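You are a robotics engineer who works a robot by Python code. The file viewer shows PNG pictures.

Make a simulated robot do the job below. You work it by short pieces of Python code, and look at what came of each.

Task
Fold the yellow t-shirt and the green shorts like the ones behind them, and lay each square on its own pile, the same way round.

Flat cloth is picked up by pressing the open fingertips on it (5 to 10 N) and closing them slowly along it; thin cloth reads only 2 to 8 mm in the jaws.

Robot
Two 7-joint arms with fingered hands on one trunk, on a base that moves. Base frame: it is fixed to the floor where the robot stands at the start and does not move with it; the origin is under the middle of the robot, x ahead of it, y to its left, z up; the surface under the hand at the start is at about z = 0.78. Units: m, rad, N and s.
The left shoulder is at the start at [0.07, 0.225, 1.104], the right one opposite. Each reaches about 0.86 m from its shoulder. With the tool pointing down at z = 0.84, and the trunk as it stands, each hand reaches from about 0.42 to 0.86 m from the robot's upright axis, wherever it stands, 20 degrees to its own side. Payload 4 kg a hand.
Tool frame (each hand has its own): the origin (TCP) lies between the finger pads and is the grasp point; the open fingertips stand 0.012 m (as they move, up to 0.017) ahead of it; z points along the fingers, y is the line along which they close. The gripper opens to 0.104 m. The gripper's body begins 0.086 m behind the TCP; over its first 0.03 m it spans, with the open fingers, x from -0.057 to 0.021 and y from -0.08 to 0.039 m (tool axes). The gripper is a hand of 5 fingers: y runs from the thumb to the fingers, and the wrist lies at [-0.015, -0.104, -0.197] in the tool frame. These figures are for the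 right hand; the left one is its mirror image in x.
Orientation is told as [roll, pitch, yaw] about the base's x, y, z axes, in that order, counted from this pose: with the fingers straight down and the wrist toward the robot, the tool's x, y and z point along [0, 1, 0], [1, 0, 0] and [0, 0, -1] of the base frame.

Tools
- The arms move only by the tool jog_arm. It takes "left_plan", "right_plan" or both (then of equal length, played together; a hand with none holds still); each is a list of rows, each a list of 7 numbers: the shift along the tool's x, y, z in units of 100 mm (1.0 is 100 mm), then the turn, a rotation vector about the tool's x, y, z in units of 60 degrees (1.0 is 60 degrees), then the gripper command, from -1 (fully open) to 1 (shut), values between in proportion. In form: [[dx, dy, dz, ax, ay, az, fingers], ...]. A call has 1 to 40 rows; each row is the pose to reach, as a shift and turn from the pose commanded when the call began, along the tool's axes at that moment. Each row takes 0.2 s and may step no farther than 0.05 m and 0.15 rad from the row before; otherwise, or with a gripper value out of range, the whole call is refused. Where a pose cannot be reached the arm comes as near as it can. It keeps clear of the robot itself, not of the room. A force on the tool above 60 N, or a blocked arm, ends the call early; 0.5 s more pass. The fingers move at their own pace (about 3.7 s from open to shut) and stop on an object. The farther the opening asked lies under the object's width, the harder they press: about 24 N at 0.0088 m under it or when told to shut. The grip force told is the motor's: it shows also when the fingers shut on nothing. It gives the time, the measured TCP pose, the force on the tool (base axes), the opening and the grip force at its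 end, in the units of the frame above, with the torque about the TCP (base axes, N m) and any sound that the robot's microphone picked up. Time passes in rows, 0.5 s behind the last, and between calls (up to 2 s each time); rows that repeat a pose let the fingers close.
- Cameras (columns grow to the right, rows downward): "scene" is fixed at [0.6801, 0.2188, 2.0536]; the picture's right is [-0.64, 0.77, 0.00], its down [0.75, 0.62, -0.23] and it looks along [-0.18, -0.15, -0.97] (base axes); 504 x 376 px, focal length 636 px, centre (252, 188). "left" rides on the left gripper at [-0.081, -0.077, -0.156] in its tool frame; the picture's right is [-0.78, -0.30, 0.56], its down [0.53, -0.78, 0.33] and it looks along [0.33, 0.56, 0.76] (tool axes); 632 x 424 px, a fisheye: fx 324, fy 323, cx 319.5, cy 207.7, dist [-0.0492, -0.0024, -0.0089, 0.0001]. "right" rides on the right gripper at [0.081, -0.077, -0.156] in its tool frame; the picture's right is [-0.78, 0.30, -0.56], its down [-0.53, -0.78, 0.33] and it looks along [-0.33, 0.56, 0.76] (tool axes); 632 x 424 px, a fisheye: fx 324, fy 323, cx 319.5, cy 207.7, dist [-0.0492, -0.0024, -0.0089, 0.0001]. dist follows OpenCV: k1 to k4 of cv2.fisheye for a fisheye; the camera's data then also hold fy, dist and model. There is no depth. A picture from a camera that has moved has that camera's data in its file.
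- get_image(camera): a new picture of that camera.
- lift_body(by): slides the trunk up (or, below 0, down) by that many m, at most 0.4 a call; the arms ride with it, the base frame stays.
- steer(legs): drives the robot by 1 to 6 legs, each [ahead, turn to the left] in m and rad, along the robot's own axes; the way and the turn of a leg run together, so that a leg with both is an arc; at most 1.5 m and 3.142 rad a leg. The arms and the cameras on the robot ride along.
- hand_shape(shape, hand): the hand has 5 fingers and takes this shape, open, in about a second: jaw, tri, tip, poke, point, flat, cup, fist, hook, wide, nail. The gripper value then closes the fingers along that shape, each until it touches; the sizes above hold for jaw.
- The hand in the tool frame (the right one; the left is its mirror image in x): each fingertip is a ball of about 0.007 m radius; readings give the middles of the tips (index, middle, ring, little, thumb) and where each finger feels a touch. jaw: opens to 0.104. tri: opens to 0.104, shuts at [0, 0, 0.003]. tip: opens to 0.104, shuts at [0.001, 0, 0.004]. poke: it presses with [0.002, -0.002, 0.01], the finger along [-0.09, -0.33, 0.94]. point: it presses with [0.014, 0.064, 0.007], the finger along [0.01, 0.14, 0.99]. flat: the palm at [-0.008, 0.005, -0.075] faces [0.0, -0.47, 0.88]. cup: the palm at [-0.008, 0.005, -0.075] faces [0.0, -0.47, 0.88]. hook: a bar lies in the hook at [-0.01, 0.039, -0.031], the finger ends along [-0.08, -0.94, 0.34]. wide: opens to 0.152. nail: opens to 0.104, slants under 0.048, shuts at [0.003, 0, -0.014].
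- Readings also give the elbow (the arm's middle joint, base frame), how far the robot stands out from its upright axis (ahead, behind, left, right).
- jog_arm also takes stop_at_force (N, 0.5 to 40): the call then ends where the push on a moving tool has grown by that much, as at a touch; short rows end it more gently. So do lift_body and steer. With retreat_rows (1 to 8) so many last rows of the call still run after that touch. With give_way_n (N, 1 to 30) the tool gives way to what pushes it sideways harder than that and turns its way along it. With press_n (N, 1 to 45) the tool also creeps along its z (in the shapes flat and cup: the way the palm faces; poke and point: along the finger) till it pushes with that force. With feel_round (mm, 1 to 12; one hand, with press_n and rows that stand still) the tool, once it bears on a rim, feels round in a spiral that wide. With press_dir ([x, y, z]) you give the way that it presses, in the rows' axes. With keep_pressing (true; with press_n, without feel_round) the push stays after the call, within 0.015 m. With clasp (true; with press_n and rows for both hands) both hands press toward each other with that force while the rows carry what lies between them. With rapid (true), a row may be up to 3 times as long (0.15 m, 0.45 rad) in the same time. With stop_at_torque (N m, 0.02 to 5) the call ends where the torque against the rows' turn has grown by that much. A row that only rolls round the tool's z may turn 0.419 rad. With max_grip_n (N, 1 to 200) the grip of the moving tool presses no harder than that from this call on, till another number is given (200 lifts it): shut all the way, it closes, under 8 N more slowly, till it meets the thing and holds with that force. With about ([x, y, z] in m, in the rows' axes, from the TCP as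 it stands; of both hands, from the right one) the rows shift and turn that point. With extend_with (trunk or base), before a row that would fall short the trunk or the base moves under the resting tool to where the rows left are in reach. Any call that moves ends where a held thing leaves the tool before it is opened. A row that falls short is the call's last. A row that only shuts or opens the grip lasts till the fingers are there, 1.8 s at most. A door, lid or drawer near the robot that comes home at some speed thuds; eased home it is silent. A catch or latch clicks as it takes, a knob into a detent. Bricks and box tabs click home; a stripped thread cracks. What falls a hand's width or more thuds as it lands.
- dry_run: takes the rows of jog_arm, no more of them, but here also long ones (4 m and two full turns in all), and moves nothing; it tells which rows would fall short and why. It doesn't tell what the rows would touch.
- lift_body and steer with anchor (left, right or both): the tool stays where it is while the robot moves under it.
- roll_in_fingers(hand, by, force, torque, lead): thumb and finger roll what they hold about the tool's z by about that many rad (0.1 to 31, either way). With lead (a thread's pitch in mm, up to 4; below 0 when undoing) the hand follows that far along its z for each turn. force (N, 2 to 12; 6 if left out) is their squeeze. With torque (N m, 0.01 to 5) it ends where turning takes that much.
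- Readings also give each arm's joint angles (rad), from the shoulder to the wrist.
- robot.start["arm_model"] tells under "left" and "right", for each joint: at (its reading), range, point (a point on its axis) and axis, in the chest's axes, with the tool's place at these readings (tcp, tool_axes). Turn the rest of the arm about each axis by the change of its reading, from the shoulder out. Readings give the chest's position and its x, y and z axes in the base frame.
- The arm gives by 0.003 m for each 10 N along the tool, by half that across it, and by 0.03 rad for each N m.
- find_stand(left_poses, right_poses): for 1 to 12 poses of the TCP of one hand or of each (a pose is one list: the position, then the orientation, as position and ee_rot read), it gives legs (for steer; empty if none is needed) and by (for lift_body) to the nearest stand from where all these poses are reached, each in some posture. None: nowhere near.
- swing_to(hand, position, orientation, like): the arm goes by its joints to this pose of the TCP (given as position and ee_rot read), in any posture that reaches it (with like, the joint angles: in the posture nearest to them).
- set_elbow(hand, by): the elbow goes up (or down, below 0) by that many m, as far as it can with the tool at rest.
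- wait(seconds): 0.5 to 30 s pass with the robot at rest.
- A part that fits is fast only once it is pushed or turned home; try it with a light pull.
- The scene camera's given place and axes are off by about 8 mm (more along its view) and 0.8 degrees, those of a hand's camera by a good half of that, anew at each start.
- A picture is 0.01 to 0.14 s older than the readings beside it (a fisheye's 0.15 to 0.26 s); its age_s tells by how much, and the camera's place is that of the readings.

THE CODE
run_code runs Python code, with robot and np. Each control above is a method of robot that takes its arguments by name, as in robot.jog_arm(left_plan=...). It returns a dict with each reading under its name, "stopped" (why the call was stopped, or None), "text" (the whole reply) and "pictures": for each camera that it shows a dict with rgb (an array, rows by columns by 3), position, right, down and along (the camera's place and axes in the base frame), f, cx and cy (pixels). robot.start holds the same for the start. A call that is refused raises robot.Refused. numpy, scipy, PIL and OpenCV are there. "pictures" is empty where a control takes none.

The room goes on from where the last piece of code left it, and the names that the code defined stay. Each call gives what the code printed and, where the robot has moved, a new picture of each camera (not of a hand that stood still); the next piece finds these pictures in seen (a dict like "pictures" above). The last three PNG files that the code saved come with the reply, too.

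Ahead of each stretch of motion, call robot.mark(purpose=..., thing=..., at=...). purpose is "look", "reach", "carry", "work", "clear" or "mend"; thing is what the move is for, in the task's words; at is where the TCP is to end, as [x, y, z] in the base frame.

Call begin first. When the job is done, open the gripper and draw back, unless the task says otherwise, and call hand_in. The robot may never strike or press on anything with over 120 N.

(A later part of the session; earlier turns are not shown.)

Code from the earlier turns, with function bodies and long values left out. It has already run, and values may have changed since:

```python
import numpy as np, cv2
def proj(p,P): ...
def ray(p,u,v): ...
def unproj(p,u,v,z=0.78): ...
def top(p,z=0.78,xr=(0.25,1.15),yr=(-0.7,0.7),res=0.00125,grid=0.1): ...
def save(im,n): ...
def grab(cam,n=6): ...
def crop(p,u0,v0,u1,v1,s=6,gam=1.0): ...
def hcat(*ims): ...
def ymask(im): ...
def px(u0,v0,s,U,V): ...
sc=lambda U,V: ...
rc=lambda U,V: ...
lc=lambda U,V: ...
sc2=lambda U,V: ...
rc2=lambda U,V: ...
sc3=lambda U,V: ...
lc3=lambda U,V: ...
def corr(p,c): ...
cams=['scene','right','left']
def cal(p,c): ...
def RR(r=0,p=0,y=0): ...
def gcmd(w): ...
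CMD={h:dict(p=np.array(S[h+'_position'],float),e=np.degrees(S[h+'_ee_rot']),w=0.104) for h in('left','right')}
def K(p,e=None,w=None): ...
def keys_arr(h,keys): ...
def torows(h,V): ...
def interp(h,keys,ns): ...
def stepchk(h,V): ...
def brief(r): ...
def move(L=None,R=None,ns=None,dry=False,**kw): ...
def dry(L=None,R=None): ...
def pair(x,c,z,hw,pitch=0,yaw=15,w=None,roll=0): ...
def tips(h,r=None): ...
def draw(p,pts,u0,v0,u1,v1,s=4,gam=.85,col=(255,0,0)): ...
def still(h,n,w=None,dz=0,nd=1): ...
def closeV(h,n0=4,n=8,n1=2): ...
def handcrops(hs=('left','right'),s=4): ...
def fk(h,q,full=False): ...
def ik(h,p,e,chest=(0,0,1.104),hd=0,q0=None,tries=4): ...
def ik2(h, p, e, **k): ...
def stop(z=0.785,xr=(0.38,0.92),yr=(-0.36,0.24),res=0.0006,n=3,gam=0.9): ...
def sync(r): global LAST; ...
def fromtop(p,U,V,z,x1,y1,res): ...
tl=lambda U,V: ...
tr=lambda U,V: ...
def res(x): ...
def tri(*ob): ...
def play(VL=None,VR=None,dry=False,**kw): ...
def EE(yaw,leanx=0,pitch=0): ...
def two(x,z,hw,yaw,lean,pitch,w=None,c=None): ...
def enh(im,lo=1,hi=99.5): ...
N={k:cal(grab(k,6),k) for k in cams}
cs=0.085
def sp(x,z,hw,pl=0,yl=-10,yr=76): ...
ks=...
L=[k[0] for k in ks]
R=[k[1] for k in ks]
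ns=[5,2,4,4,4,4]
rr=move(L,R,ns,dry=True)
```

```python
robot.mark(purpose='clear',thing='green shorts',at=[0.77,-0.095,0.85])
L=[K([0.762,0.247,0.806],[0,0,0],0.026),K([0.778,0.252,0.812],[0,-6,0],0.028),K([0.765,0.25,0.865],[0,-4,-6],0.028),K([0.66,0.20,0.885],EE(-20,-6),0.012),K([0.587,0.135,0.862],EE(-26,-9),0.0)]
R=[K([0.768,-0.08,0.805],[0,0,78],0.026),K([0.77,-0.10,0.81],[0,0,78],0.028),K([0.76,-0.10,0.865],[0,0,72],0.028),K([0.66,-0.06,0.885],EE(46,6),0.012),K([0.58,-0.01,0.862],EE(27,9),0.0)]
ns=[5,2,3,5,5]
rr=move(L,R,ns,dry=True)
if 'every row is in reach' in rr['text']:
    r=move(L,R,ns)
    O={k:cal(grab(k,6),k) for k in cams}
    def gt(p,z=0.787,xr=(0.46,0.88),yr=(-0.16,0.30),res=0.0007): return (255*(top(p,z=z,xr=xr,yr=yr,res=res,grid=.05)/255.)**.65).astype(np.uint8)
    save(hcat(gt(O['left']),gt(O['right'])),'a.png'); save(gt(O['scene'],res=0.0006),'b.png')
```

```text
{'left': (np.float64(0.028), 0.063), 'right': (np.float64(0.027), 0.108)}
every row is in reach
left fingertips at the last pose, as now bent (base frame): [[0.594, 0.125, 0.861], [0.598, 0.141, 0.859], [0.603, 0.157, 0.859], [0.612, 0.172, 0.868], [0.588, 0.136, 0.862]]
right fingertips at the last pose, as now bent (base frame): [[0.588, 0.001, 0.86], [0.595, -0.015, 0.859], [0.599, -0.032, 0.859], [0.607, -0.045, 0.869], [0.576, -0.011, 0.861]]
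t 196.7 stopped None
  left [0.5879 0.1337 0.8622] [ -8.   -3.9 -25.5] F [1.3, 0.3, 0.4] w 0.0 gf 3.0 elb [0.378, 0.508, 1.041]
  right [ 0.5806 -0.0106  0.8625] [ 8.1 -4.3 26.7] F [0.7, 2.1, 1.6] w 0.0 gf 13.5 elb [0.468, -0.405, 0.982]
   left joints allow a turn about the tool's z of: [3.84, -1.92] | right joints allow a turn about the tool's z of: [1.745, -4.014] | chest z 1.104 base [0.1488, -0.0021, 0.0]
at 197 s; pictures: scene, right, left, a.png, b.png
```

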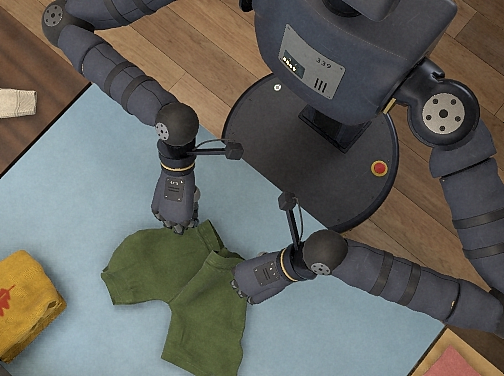

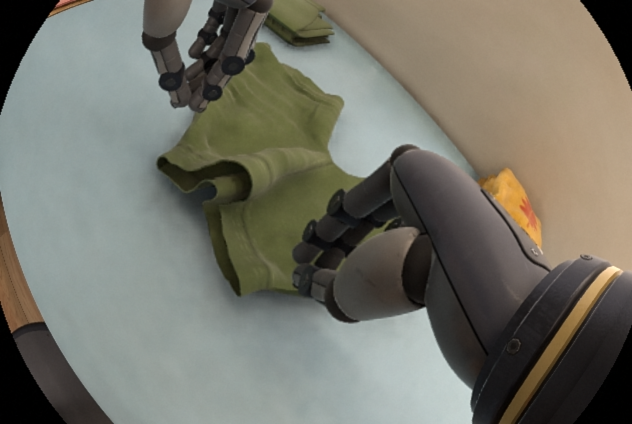

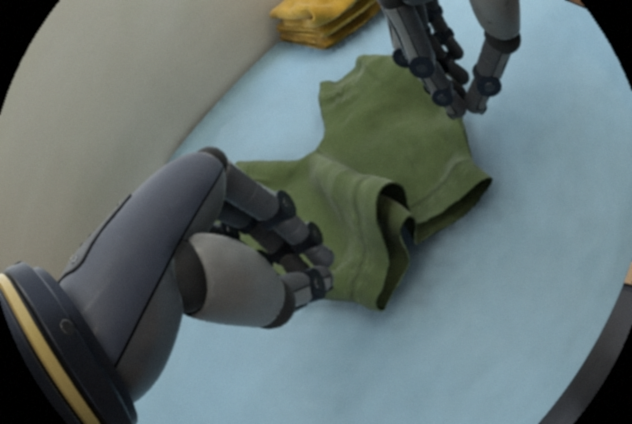

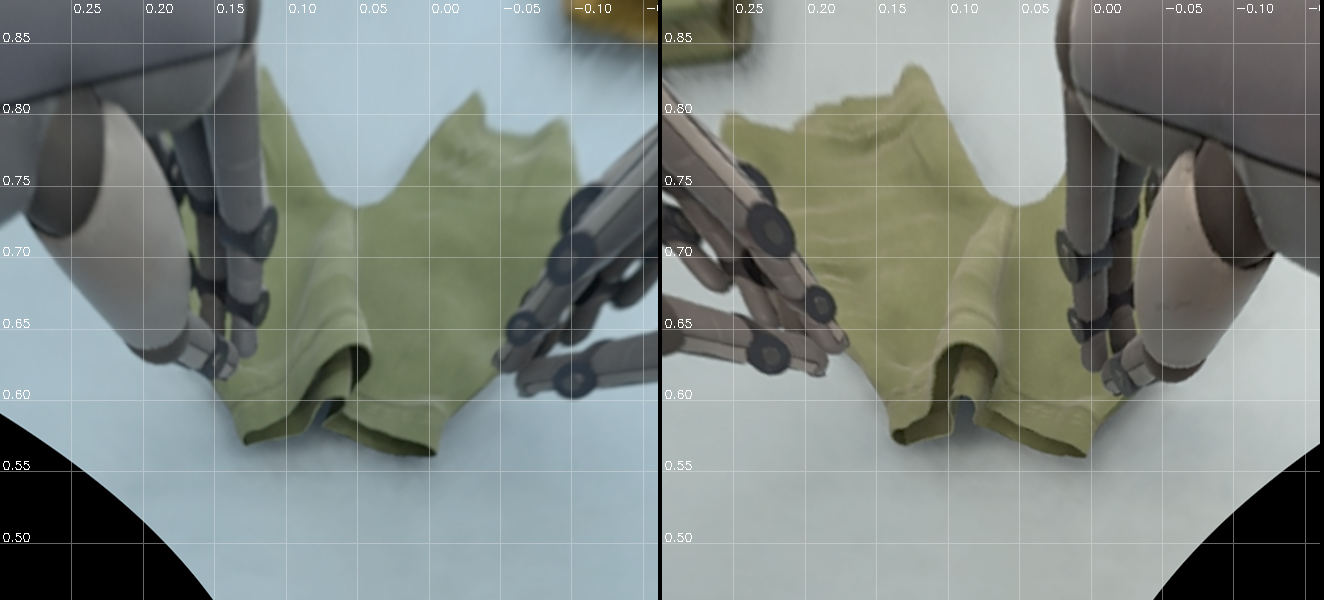

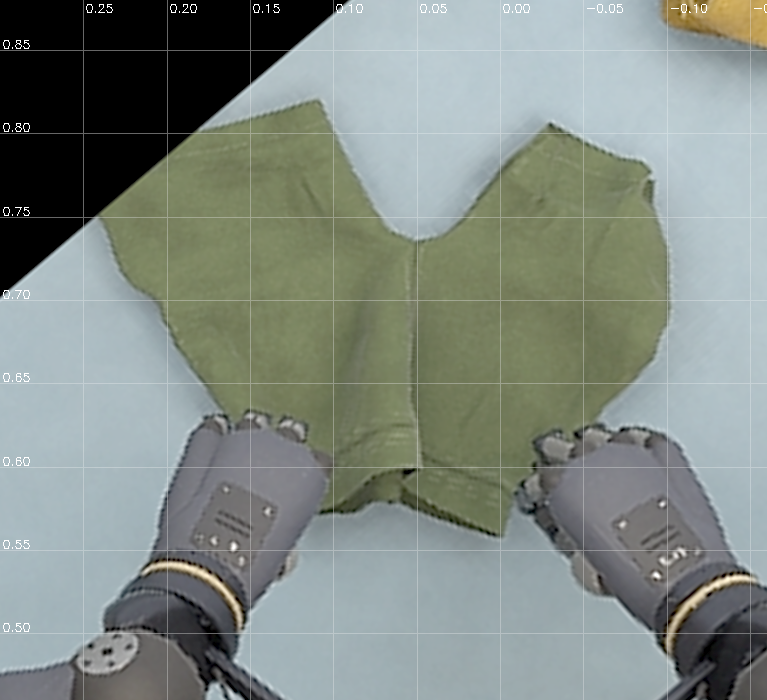

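```python
L=[K([0.583,0.116,0.825],EE(-28,-8,3)),K([0.583,0.115,0.801],EE(-28,-8,3))]; R=[K([0.574,0.010,0.825],EE(28,8,3)),K([0.574,0.012,0.801],EE(28,8,3))]
L2=[K([0.583,0.115,0.80]),K([0.566,0.145,0.80],EE(-40,-7,4)),K([0.515,0.156,0.80],EE(-55,-4,5))]; R2=[K([0.574,0.012,0.80]),K([0.562,-0.022,0.80],EE(32,7,4)),K([0.512,-0.030,0.80],EE(40,4,5))]
rr=move(L+L2,R+R2,[3,3,4,5,6],dry=True)
if 'every row is in reach' in rr['text']:
    robot.mark(purpose='work',thing='green shorts',at=[0.512,-0.03,0.795])
    r=move(L,R,[3,3])
    for k in L2: k['p'][2]=CMD['left']['p'][2]
    for k in R2: k['p'][2]=CMD['right']['p'][2]
    r=move(L2,R2,[6,5,6],press_n=4)
    O={k:cal(grab(k,4),k) for k in cams}
    save(hcat(gt(O['left']),gt(O['right'])),'a.png'); save(gt(O['scene'],res=0.0006),'b.png')
```

```text
{'left': (np.float64(0.018), 0.058), 'right': (np.float64(0.019), 0.033)}
every row is in reach
left fingertips at the last pose, as now bent (base frame): [[0.513, 0.148, 0.797], [0.525, 0.16, 0.796], [0.54, 0.169, 0.797], [0.554, 0.177, 0.807], [0.513, 0.158, 0.798]]
right fingertips at the last pose, as now bent (base frame): [[0.511, -0.022, 0.796], [0.522, -0.035, 0.795], [0.532, -0.049, 0.797], [0.545, -0.06, 0.807], [0.507, -0.034, 0.797]]
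t 198.4 stopped None
  left [0.5825 0.1155 0.8006] [ -8.3  -1.3 -27.3] F [1.3, 0.6, 1.5] w 0.0 gf 13.9 elb [0.39, 0.491, 1.01]
  right [0.5739 0.0122 0.8008] [ 8.5 -1.3 27.7] F [-1.1, 0.8, 1.5] w 0.0 gf 13.5 elb [0.466, -0.384, 0.953]
   left joints allow a turn about the tool's z of: [3.84, -1.92] | right joints allow a turn about the tool's z of: [1.92, -3.84] | chest z 1.1046 base [0.1488, -0.0021, 0.0]
t 202.2 stopped None
  left [0.5154 0.1551 0.7942] [ -6.5  -0.7 -54.5] F [3.3, -2.0, 2.2] w 0.0 gf 14.4 elb [0.334, 0.529, 1.046]
  right [ 0.5118 -0.029   0.7949] [ 6.   1.4 39.9] F [0.4, 2.6, 3.7] w 0.0 gf 13.7 elb [0.438, -0.429, 0.964]
   left joints allow a turn about the tool's z of: [3.491, -2.269] | right joints allow a turn about the tool's z of: [0.873, -4.014] | chest z 1.1046 base [0.1488, -0.0021, 0.0]
at 202 s; pictures: scene, right, left, a.png, b.png
```

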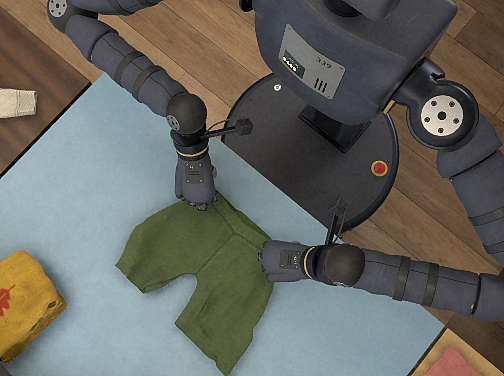

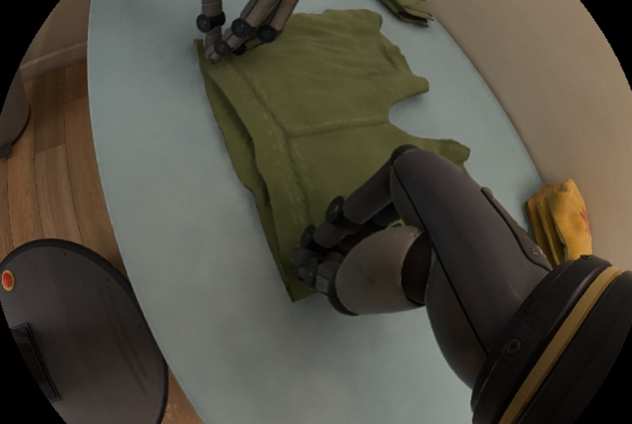

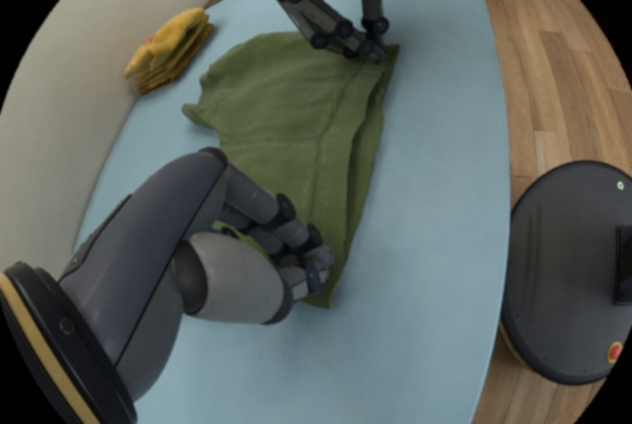

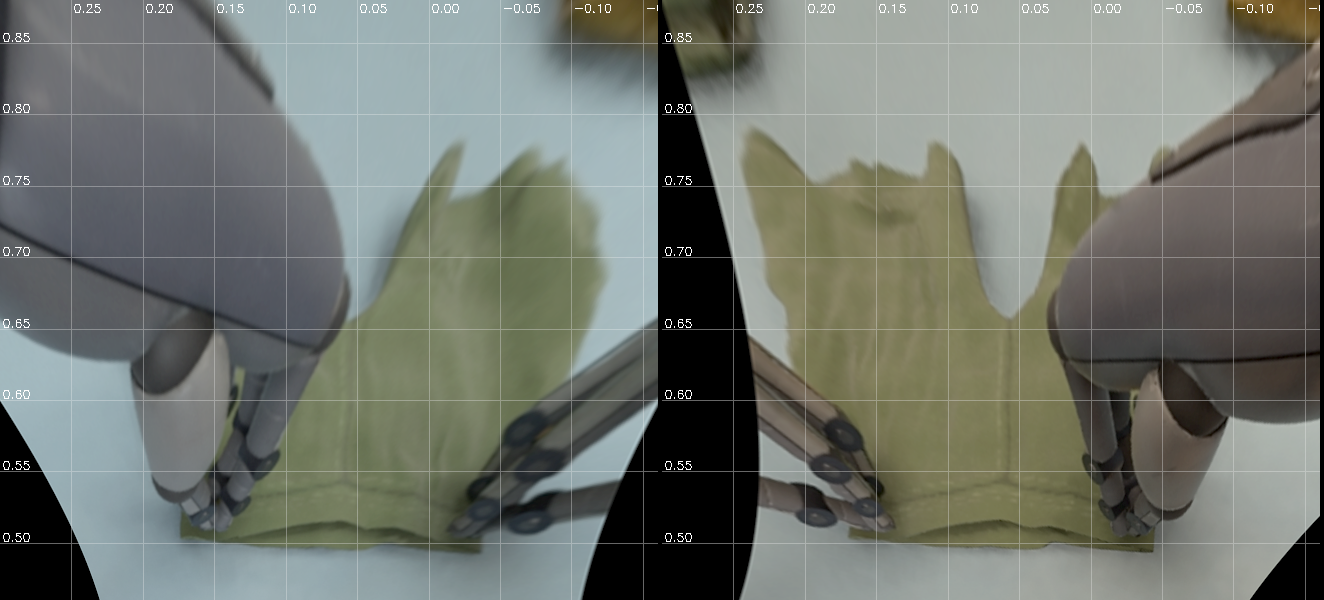

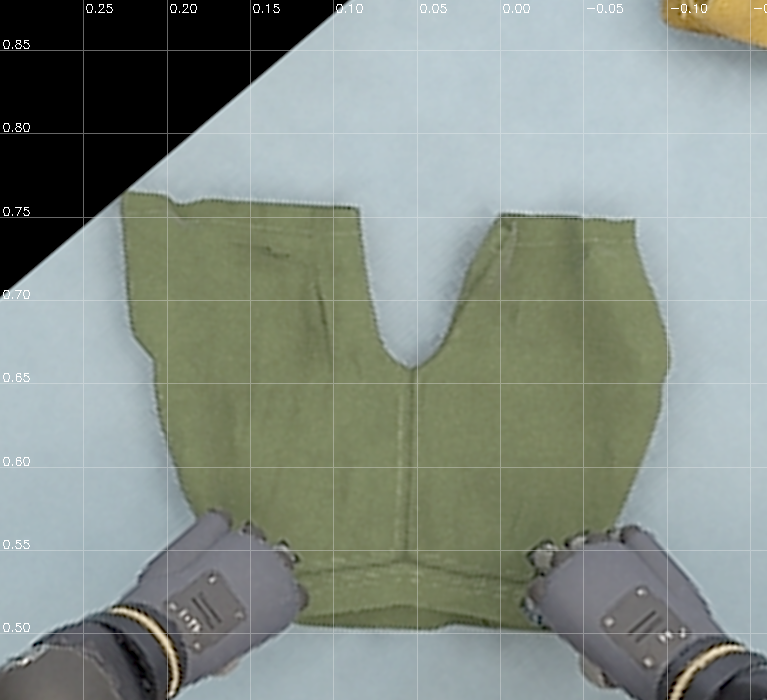

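```python
robot.mark(purpose='reach',thing='green shorts',at=[0.76,-0.15,0.86])
L=[K([0.52,0.157,0.84],EE(-57,-3,4)),K([0.66,0.15,0.875],[0,0,-80],0.015),K([0.775,0.11,0.87],[0,0,-105],0.03)]
R=[K([0.515,-0.033,0.84],EE(43,3,4)),K([0.65,-0.12,0.875],[0,0,72],0.015),K([0.77,-0.16,0.87],[0,0,105],0.03)]
ns=[3,6,6]
rr=move(L,R,ns,dry=True)
if 'every row is in reach' in rr['text']:
    r=move(L,R,ns)
    O={k:cal(grab(k,8),k) for k in cams}
    save(gt(O['scene'],res=0.0006),'b.png')
    def around(p,P,half=90,s=4,gam=.6):
        u,v=proj(p,np.array(P)); H_,W_=p['rgb'].shape[:2]
        return crop(p,int(max(0,u-half)),int(max(0,v-half)),int(min(W_,u+half)),int(min(H_,v+half)),s,gam)
    save(hcat(around(O['left'],[0.73,-0.04,0.79]),around(O['right'],[0.73,-0.04,0.79])),'a.png')
```

```text
{'left': (np.float64(0.031), 0.095), 'right': (np.float64(0.035), 0.126)}
every row is in reach
left fingertips at the last pose, as now bent (base frame): [[0.767, 0.106, 0.865], [0.784, 0.104, 0.866], [0.802, 0.103, 0.869], [0.816, 0.098, 0.881], [0.776, 0.111, 0.868]]
right fingertips at the last pose, as now bent (base frame): [[0.763, -0.158, 0.865], [0.78, -0.154, 0.867], [0.797, -0.153, 0.87], [0.811, -0.148, 0.882], [0.771, -0.162, 0.868]]
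t 205.7 stopped None
  left [0.7739 0.1107 0.8691] [-1.000e-01  1.000e-01 -1.046e+02] F [0.2, -0.5, -0.2] w 0.0294 gf 0.1 elb [0.529, 0.329, 1.058]
  right [ 0.769  -0.1596  0.8701] [ 3.00e-01 -1.00e-01  1.05e+02] F [-0.9, 2.6, 0.3] w 0.0298 gf 0.0 elb [0.517, -0.355, 1.05]
   left joints allow a turn about the tool's z of: [0.349, -4.014] | right joints allow a turn about the tool's z of: [4.189, -0.524] | chest z 1.105 base [0.1488, -0.0021, 0.0]
at 206 s; pictures: scene, right, left, b.png, a.png
```

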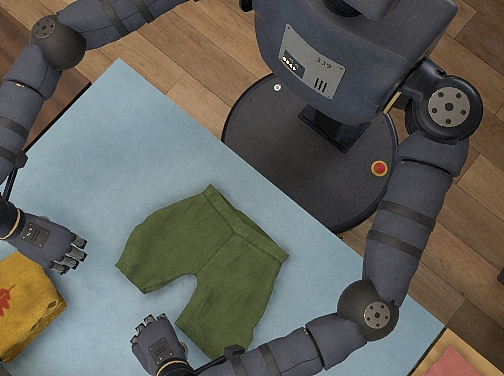

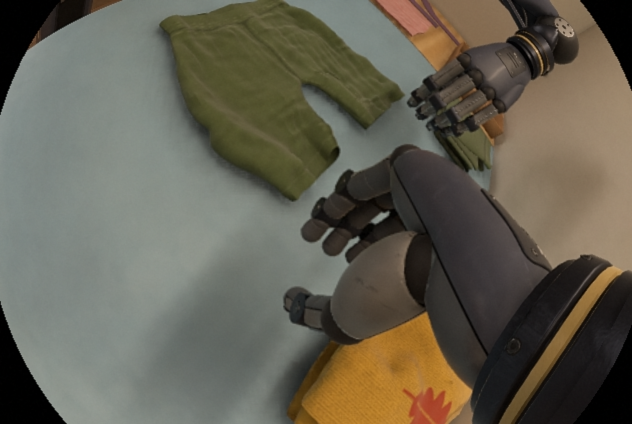

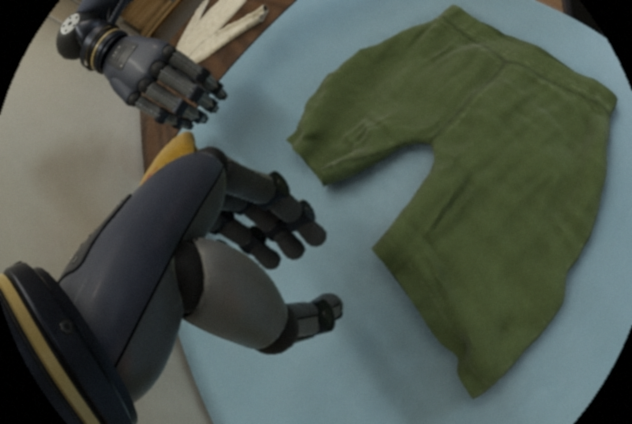

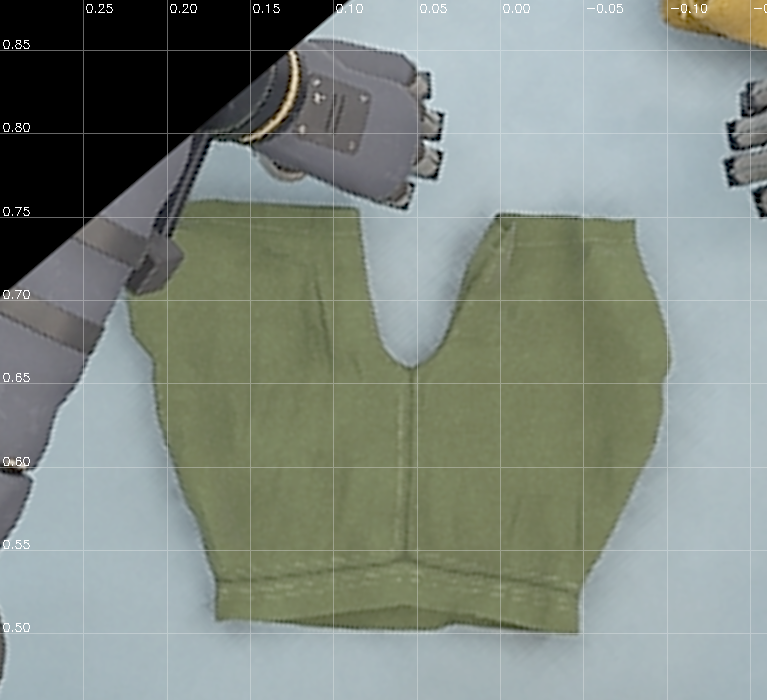

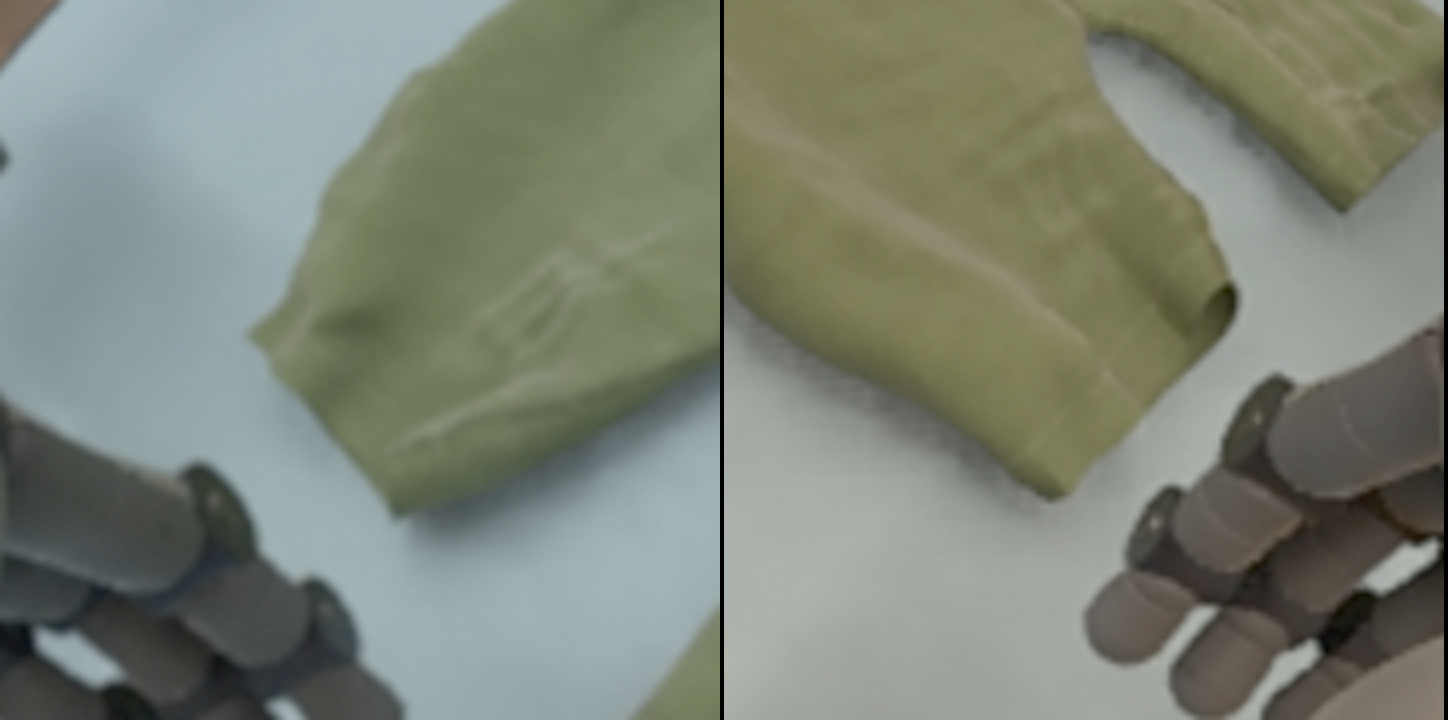

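```python
robot.mark(purpose='work',thing='green shorts',at=[0.725,-0.04,0.795])
L=[K([0.745,0.18,0.87],[0,0,-96]),K([0.735,0.205,0.865],[0,0,-90]),K([0.735,0.205,0.865])]
R=[K([0.74,-0.075,0.858],[0,0,95],0.008),K([0.726,-0.042,0.832],[0,0,90],0.008),K([0.726,-0.042,0.80],[0,0,90])]
r=move(L,R,[4,3,3])
V=still('right',22); V[:,6]=np.r_[np.full(4,0.008),np.linspace(0.008,0.104,18)]; V[:,1]+=np.r_[np.zeros(4),np.linspace(0,0.004,18)]
r=play(None,V,press_n=3)
print(tips('right').round(3))
O={k:cal(grab(k,4),k) for k in cams}
save(gt(O['scene'],res=0.0006),'b.png'); save(hcat(around(O['left'],[0.73,-0.04,0.79]),around(O['right'],[0.73,-0.04,0.79],150,2)),'a.png')
```

```text
t 208.2 stopped None
  left [0.7356 0.2049 0.8651] [  0.    0.1 -89.8] F [2.0, -1.0, 0.0] w 0.0294 gf 0.1 elb [0.467, 0.436, 1.05]
  right [ 0.7267 -0.042   0.7998] [ 0.   0.1 90.3] F [-2.2, 2.1, 0.0] w 0.0077 gf 0.1 elb [0.508, -0.35, 1.003]
   left joints allow a turn about the tool's z of: [1.92, -4.189] | right joints allow a turn about the tool's z of: [3.84, -1.222] | chest z 1.1049 base [0.1488, -0.0021, 0.0]
t 220.9 stopped None
  left [0.7354 0.2049 0.8652] [  0.    0.1 -89.8] F [2.0, -0.9, 0.1] w 0.0294 gf 0.1 elb [0.467, 0.436, 1.05]
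  right [ 0.7265 -0.0382  0.7919] [-0.1  0.1 90.3] F [-1.6, 2.8, 2.5] w 0.0918 gf 0.1 elb [0.508, -0.346, 0.999]
   right joints allow a turn about the tool's z of: [3.84, -1.047] | chest z 1.1049 base [0.1488, -0.0021, 0.0]
[[ 0.72   0.018  0.788]
 [ 0.738  0.022  0.788]
 [ 0.755  0.022  0.79 ]
 [ 0.769  0.018  0.811]
 [ 0.726 -0.093  0.791]]
at 223 s; pictures: scene, right, left, b.png, a.png
```

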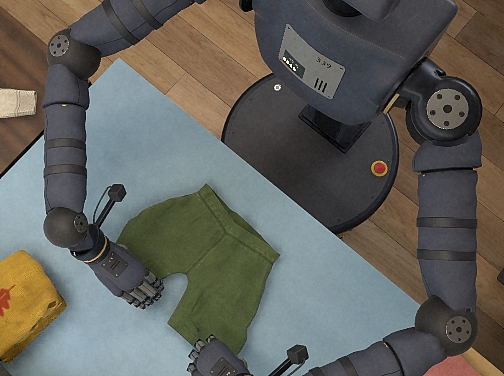

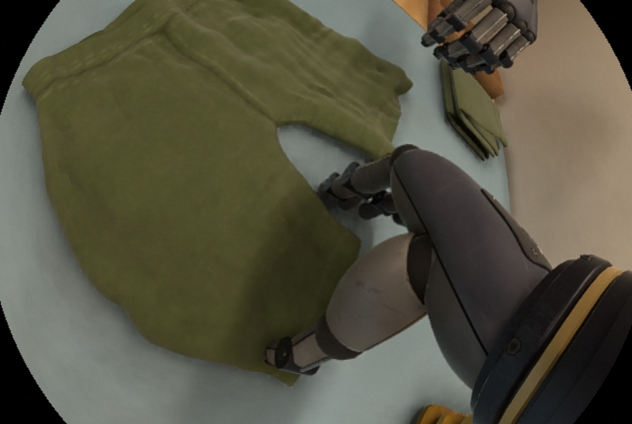

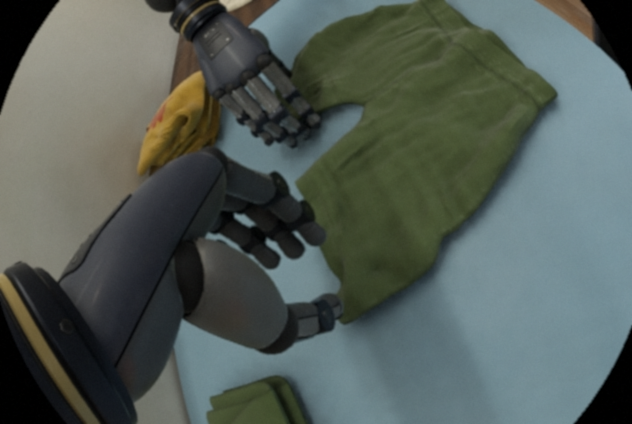

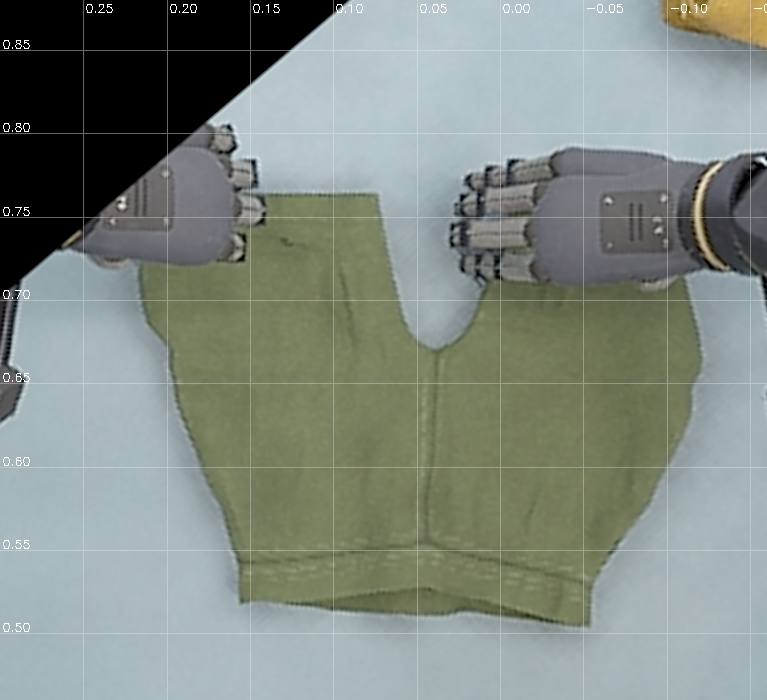

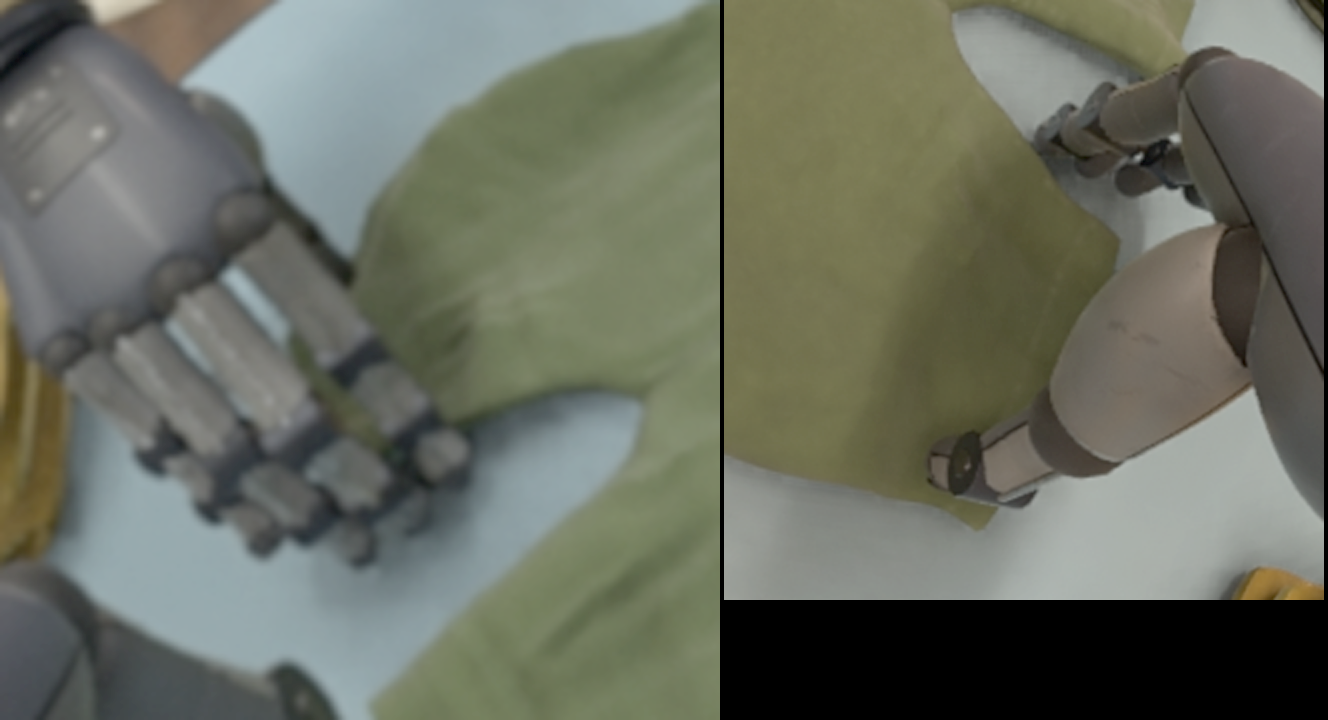

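```python
robot.mark(purpose='reach',thing='green shorts',at=[0.535,0.13,0.795])
R=[K([0.722,-0.038,0.845],[0,0,90],0.09),K([0.62,0.03,0.875],[0,0,88],0.06),K([0.54,0.122,0.855],[0,0,87],0.03)]
L=[K([0.735,0.205,0.865]),K([0.735,0.198,0.86]),K([0.735,0.195,0.855],[0,0,-92])]
rr=move(L,R,[3,5,5],dry=True)
if 'every row is in reach' in rr['text']:
    r=move(L,R,[3,5,5])
    O={k:cal(grab(k,6),k) for k in cams}
    save(gt(O['scene'],res=0.0006),'b.png'); save(hcat(gt(O['left']),gt(O['right'])),'a.png')
```

```text
{'left': (np.float64(0.002), 0.01), 'right': (np.float64(0.033), 0.009)}
every row is in reach
left fingertips at the last pose, as now bent (base frame): [[0.728, 0.174, 0.851], [0.745, 0.172, 0.851], [0.762, 0.171, 0.855], [0.777, 0.169, 0.867], [0.735, 0.218, 0.852]]
right fingertips at the last pose, as now bent (base frame): [[0.537, 0.178, 0.852], [0.554, 0.18, 0.851], [0.571, 0.18, 0.854], [0.586, 0.176, 0.874], [0.536, 0.067, 0.854]]
t 226.5 stopped None
  left [0.7348 0.1952 0.8548] [ -0.1   0.1 -91.6] F [1.4, 0.9, 2.8] w 0.0294 gf 0.0 elb [0.471, 0.43, 1.045]
  right [0.5395 0.122  0.8557] [-0.1  0.  87.1] F [-1.0, 2.9, 0.4] w 0.033 gf 3.2 elb [0.53, -0.291, 1.018]
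   left joints allow a turn about the tool's z of: [1.745, -4.014] | right joints allow a turn about the tool's z of: [2.793, -2.443] | chest z 1.1058 base [0.1488, -0.0021, 0.0]
at 226 s; pictures: scene, right, left, b.png, a.png
```

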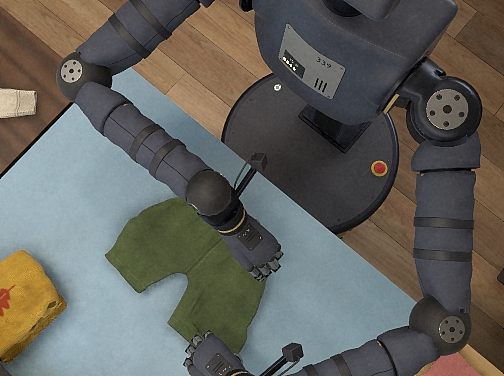

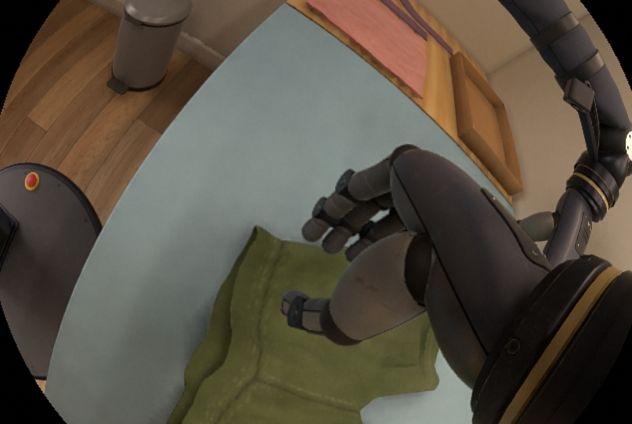

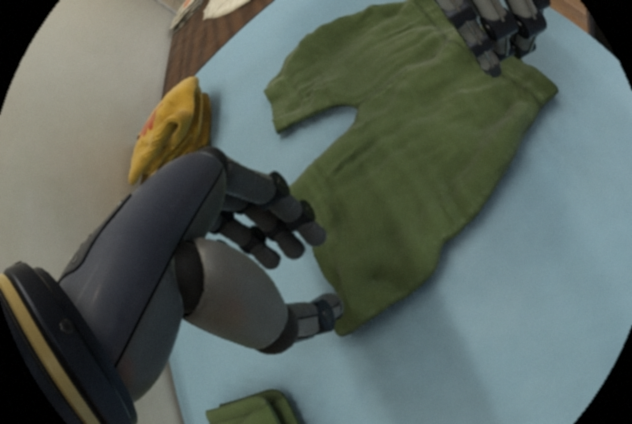

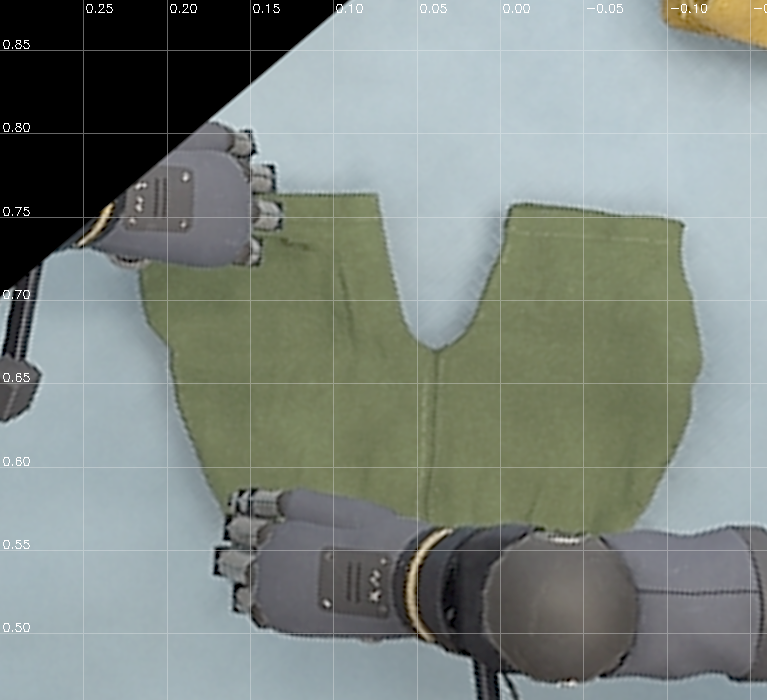

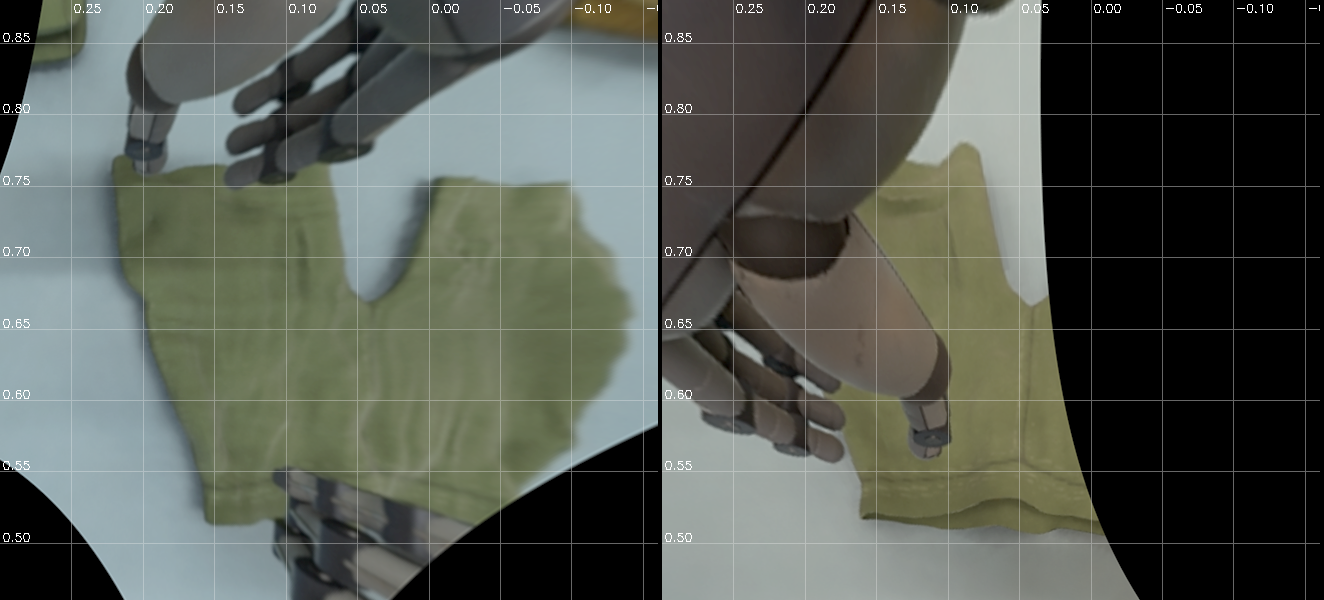

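```python
r=move([K([0.742,0.192,0.799],[0,0,-92],0.03)],[K([0.537,0.131,0.799],[0,0,87],0.031)],[5])
save(handcrops(),'c.png')
r=play(closeV('left',5,6,2),closeV('right',5,6,2),press_n=8,max_grip_n=14)
O={k:cal(grab(k,3),k) for k in cams}
save(gt(O['scene'],res=0.0006),'b.png'); save(hcat(gt(O['left']),gt(O['right'])),'a.png')
```

```text
t 228.0 stopped None
  left [0.7421 0.1919 0.799 ] [ -0.1   0.1 -91.5] F [1.5, 0.4, 1.2] w 0.0294 gf 0.1 elb [0.475, 0.416, 1.02]
  right [0.5375 0.131  0.7986] [-0.1  0.  87.1] F [-1.4, 1.6, 0.8] w 0.0326 gf 0.1 elb [0.521, -0.284, 0.986]
   left joints allow a turn about the tool's z of: [1.745, -4.014] | right joints allow a turn about the tool's z of: [2.443, -2.094] | chest z 1.1058 base [0.1488, -0.0021, 0.0]
t 231.7 stopped None
  left [0.7417 0.19   0.7923] [  0.1  -0.3 -91.6] F [1.4, -1.8, 9.7] w 0.009 gf 14.1 elb [0.475, 0.414, 1.015]
  right [0.5377 0.1313 0.7927] [-0.4 -0.6 87.1] F [0.8, 2.4, 9.2] w 0.0109 gf 14.4 elb [0.519, -0.284, 0.981]
   left joints allow a turn about the tool's z of: [1.571, -4.014] | right joints allow a turn about the tool's z of: [2.443, -2.094] | chest z 1.1058 base [0.1488, -0.0021, 0.0]
at 232 s; pictures: scene, right, left, c.png, b.png, a.png
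```

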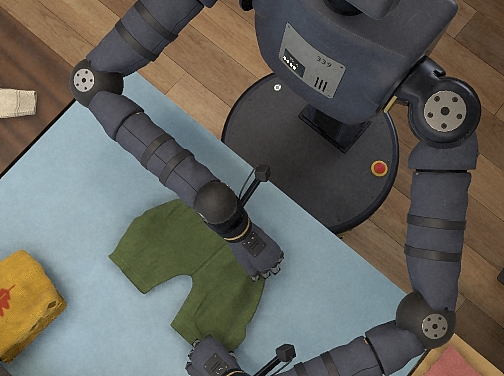

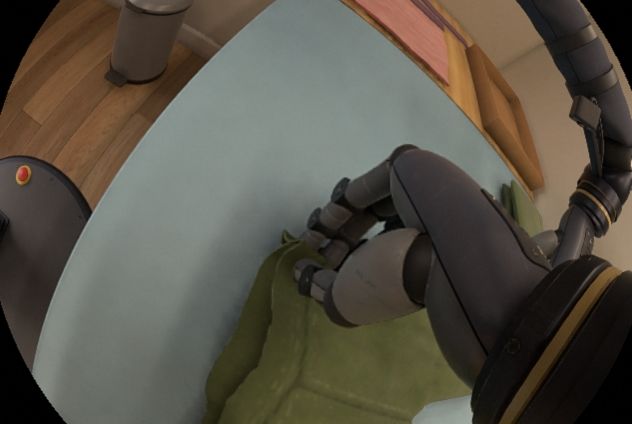

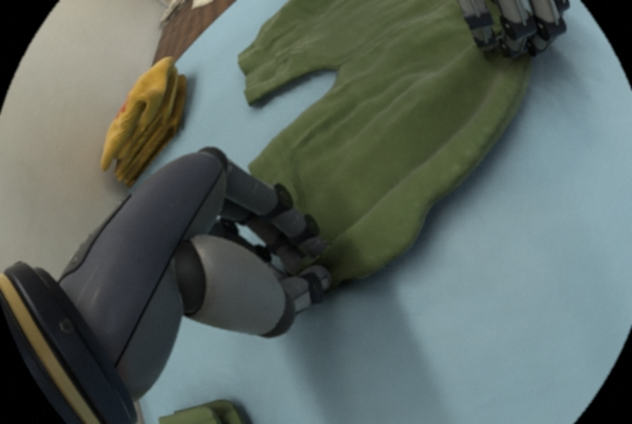

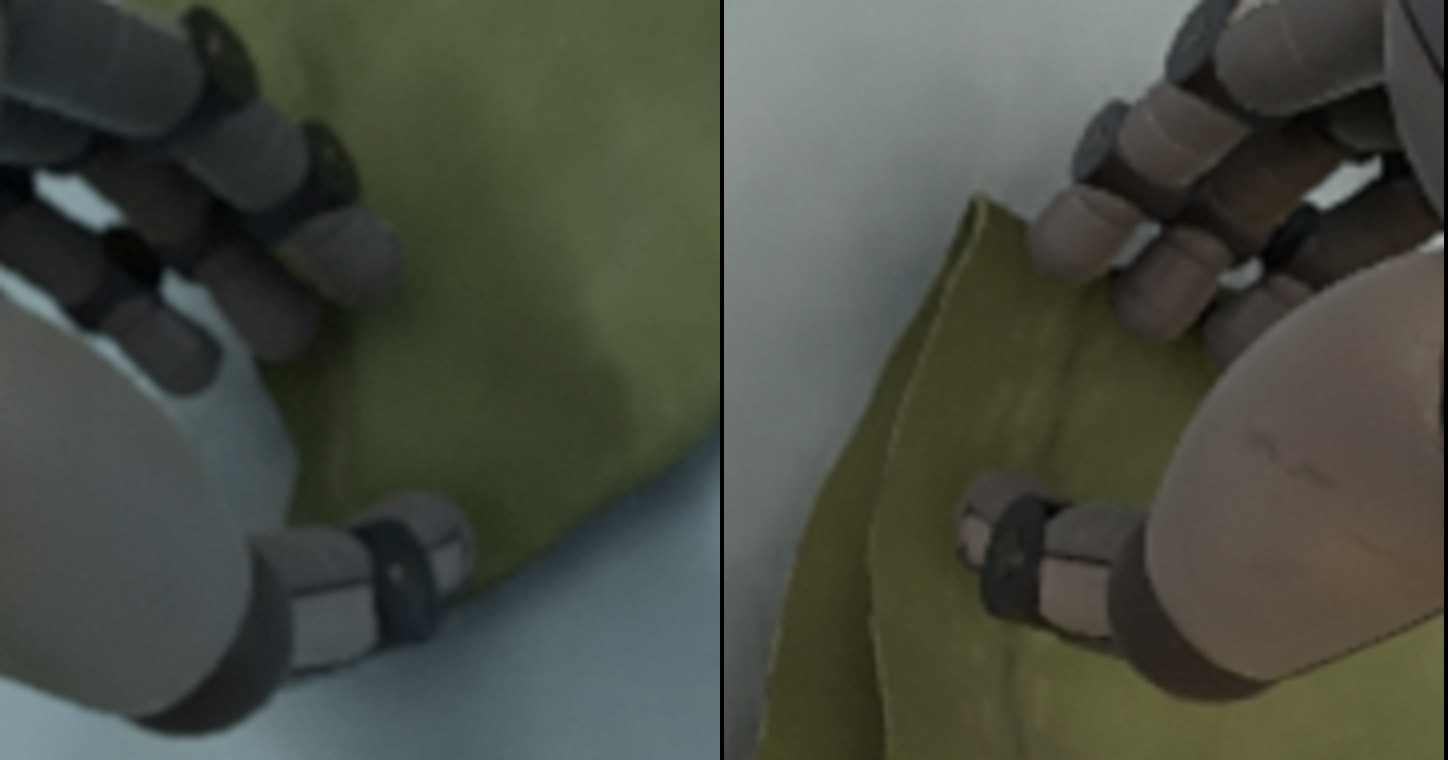

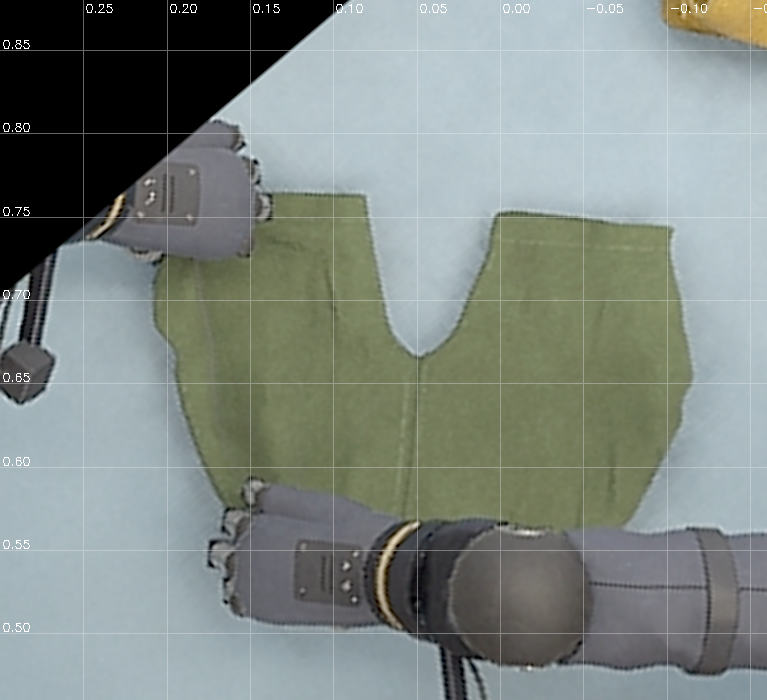

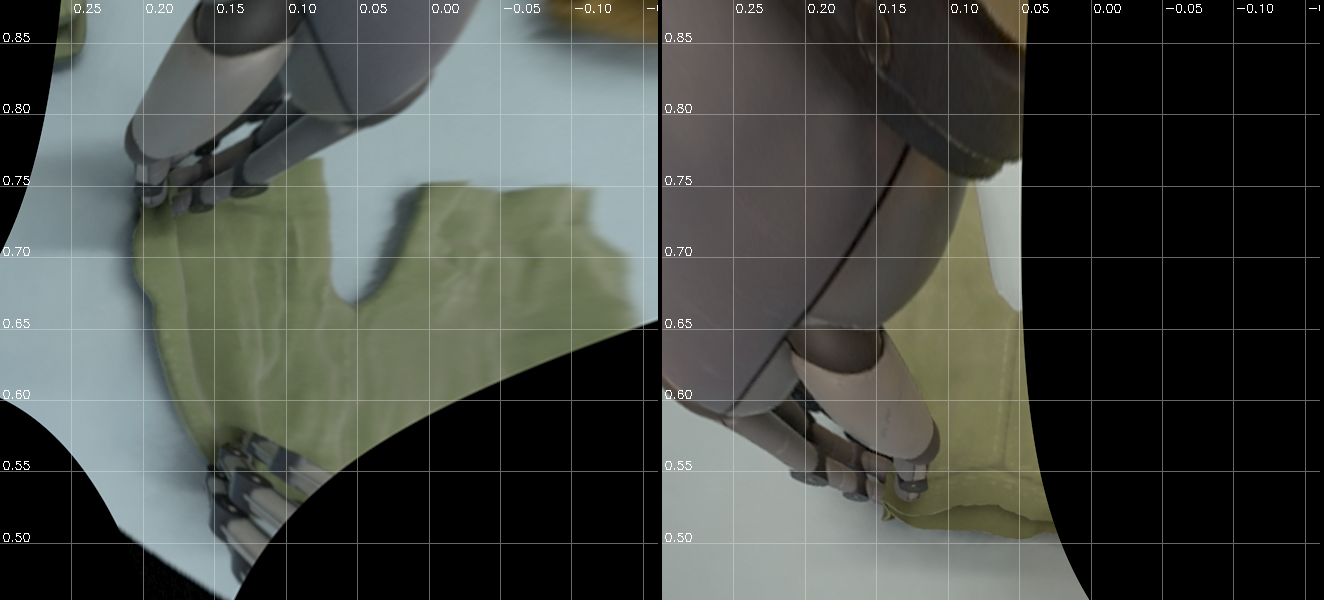

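```python
L=[K([0.739,0.16,0.865],[0,4,-93]),K([0.733,0.06,0.912],[0,10,-94]),K([0.727,-0.04,0.872],[0,17,-95]),K([0.724,-0.076,0.822],[0,21,-96])]
R=[K([0.536,0.118,0.828],[0,-4,87]),K([0.533,0.068,0.852],[0,-10,86]),K([0.531,0.025,0.838],[0,-16,85]),K([0.529,0.008,0.818],[0,-20,85])]
ns=[4,4,4,4]
rr=move(L,R,ns,dry=True)
if 'every row is in reach' in rr['text']:
    robot.mark(purpose='work',thing='green shorts',at=[0.724,-0.076,0.822])
    r=move(L,R,ns)
    O={k:cal(grab(k,3),k) for k in cams}
    save(gt(O['scene'],z=0.79,res=0.0006),'b.png'); save(hcat(gt(O['left'],z=0.79),gt(O['right'],z=0.79)),'a.png')
```

```text
{'left': (np.float64(0.031), 0.034), 'right': (np.float64(0.016), 0.028)}
every row is in reach
left fingertips at the last pose, as now bent (base frame): [[0.718, -0.083, 0.812], [0.735, -0.084, 0.813], [0.752, -0.084, 0.817], [0.767, -0.091, 0.827], [0.727, -0.07, 0.82]]
right fingertips at the last pose, as now bent (base frame): [[0.524, 0.021, 0.818], [0.541, 0.018, 0.817], [0.556, 0.013, 0.82], [0.572, 0.009, 0.831], [0.526, 0.003, 0.814]]
t 235.5 stopped None
  left [ 0.7248 -0.0743  0.8195] [  0.   21.  -95.7] F [0.6, 0.5, 0.4] w 0.0051 gf 14.2 elb [0.544, 0.19, 1.059]
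  right [0.5292 0.0072 0.8161] [  0.1 -20.   85.2] F [-1.2, 1.9, 0.5] w 0.0099 gf 14.1 elb [0.422, -0.45, 0.974]
   left joints allow a turn about the tool's z of: [0.349, -2.269] | right joints allow a turn about the tool's z of: [1.92, -3.316] | chest z 1.1052 base [0.1488, -0.0021, 0.0]
at 236 s; pictures: scene, right, left, b.png, a.png
```

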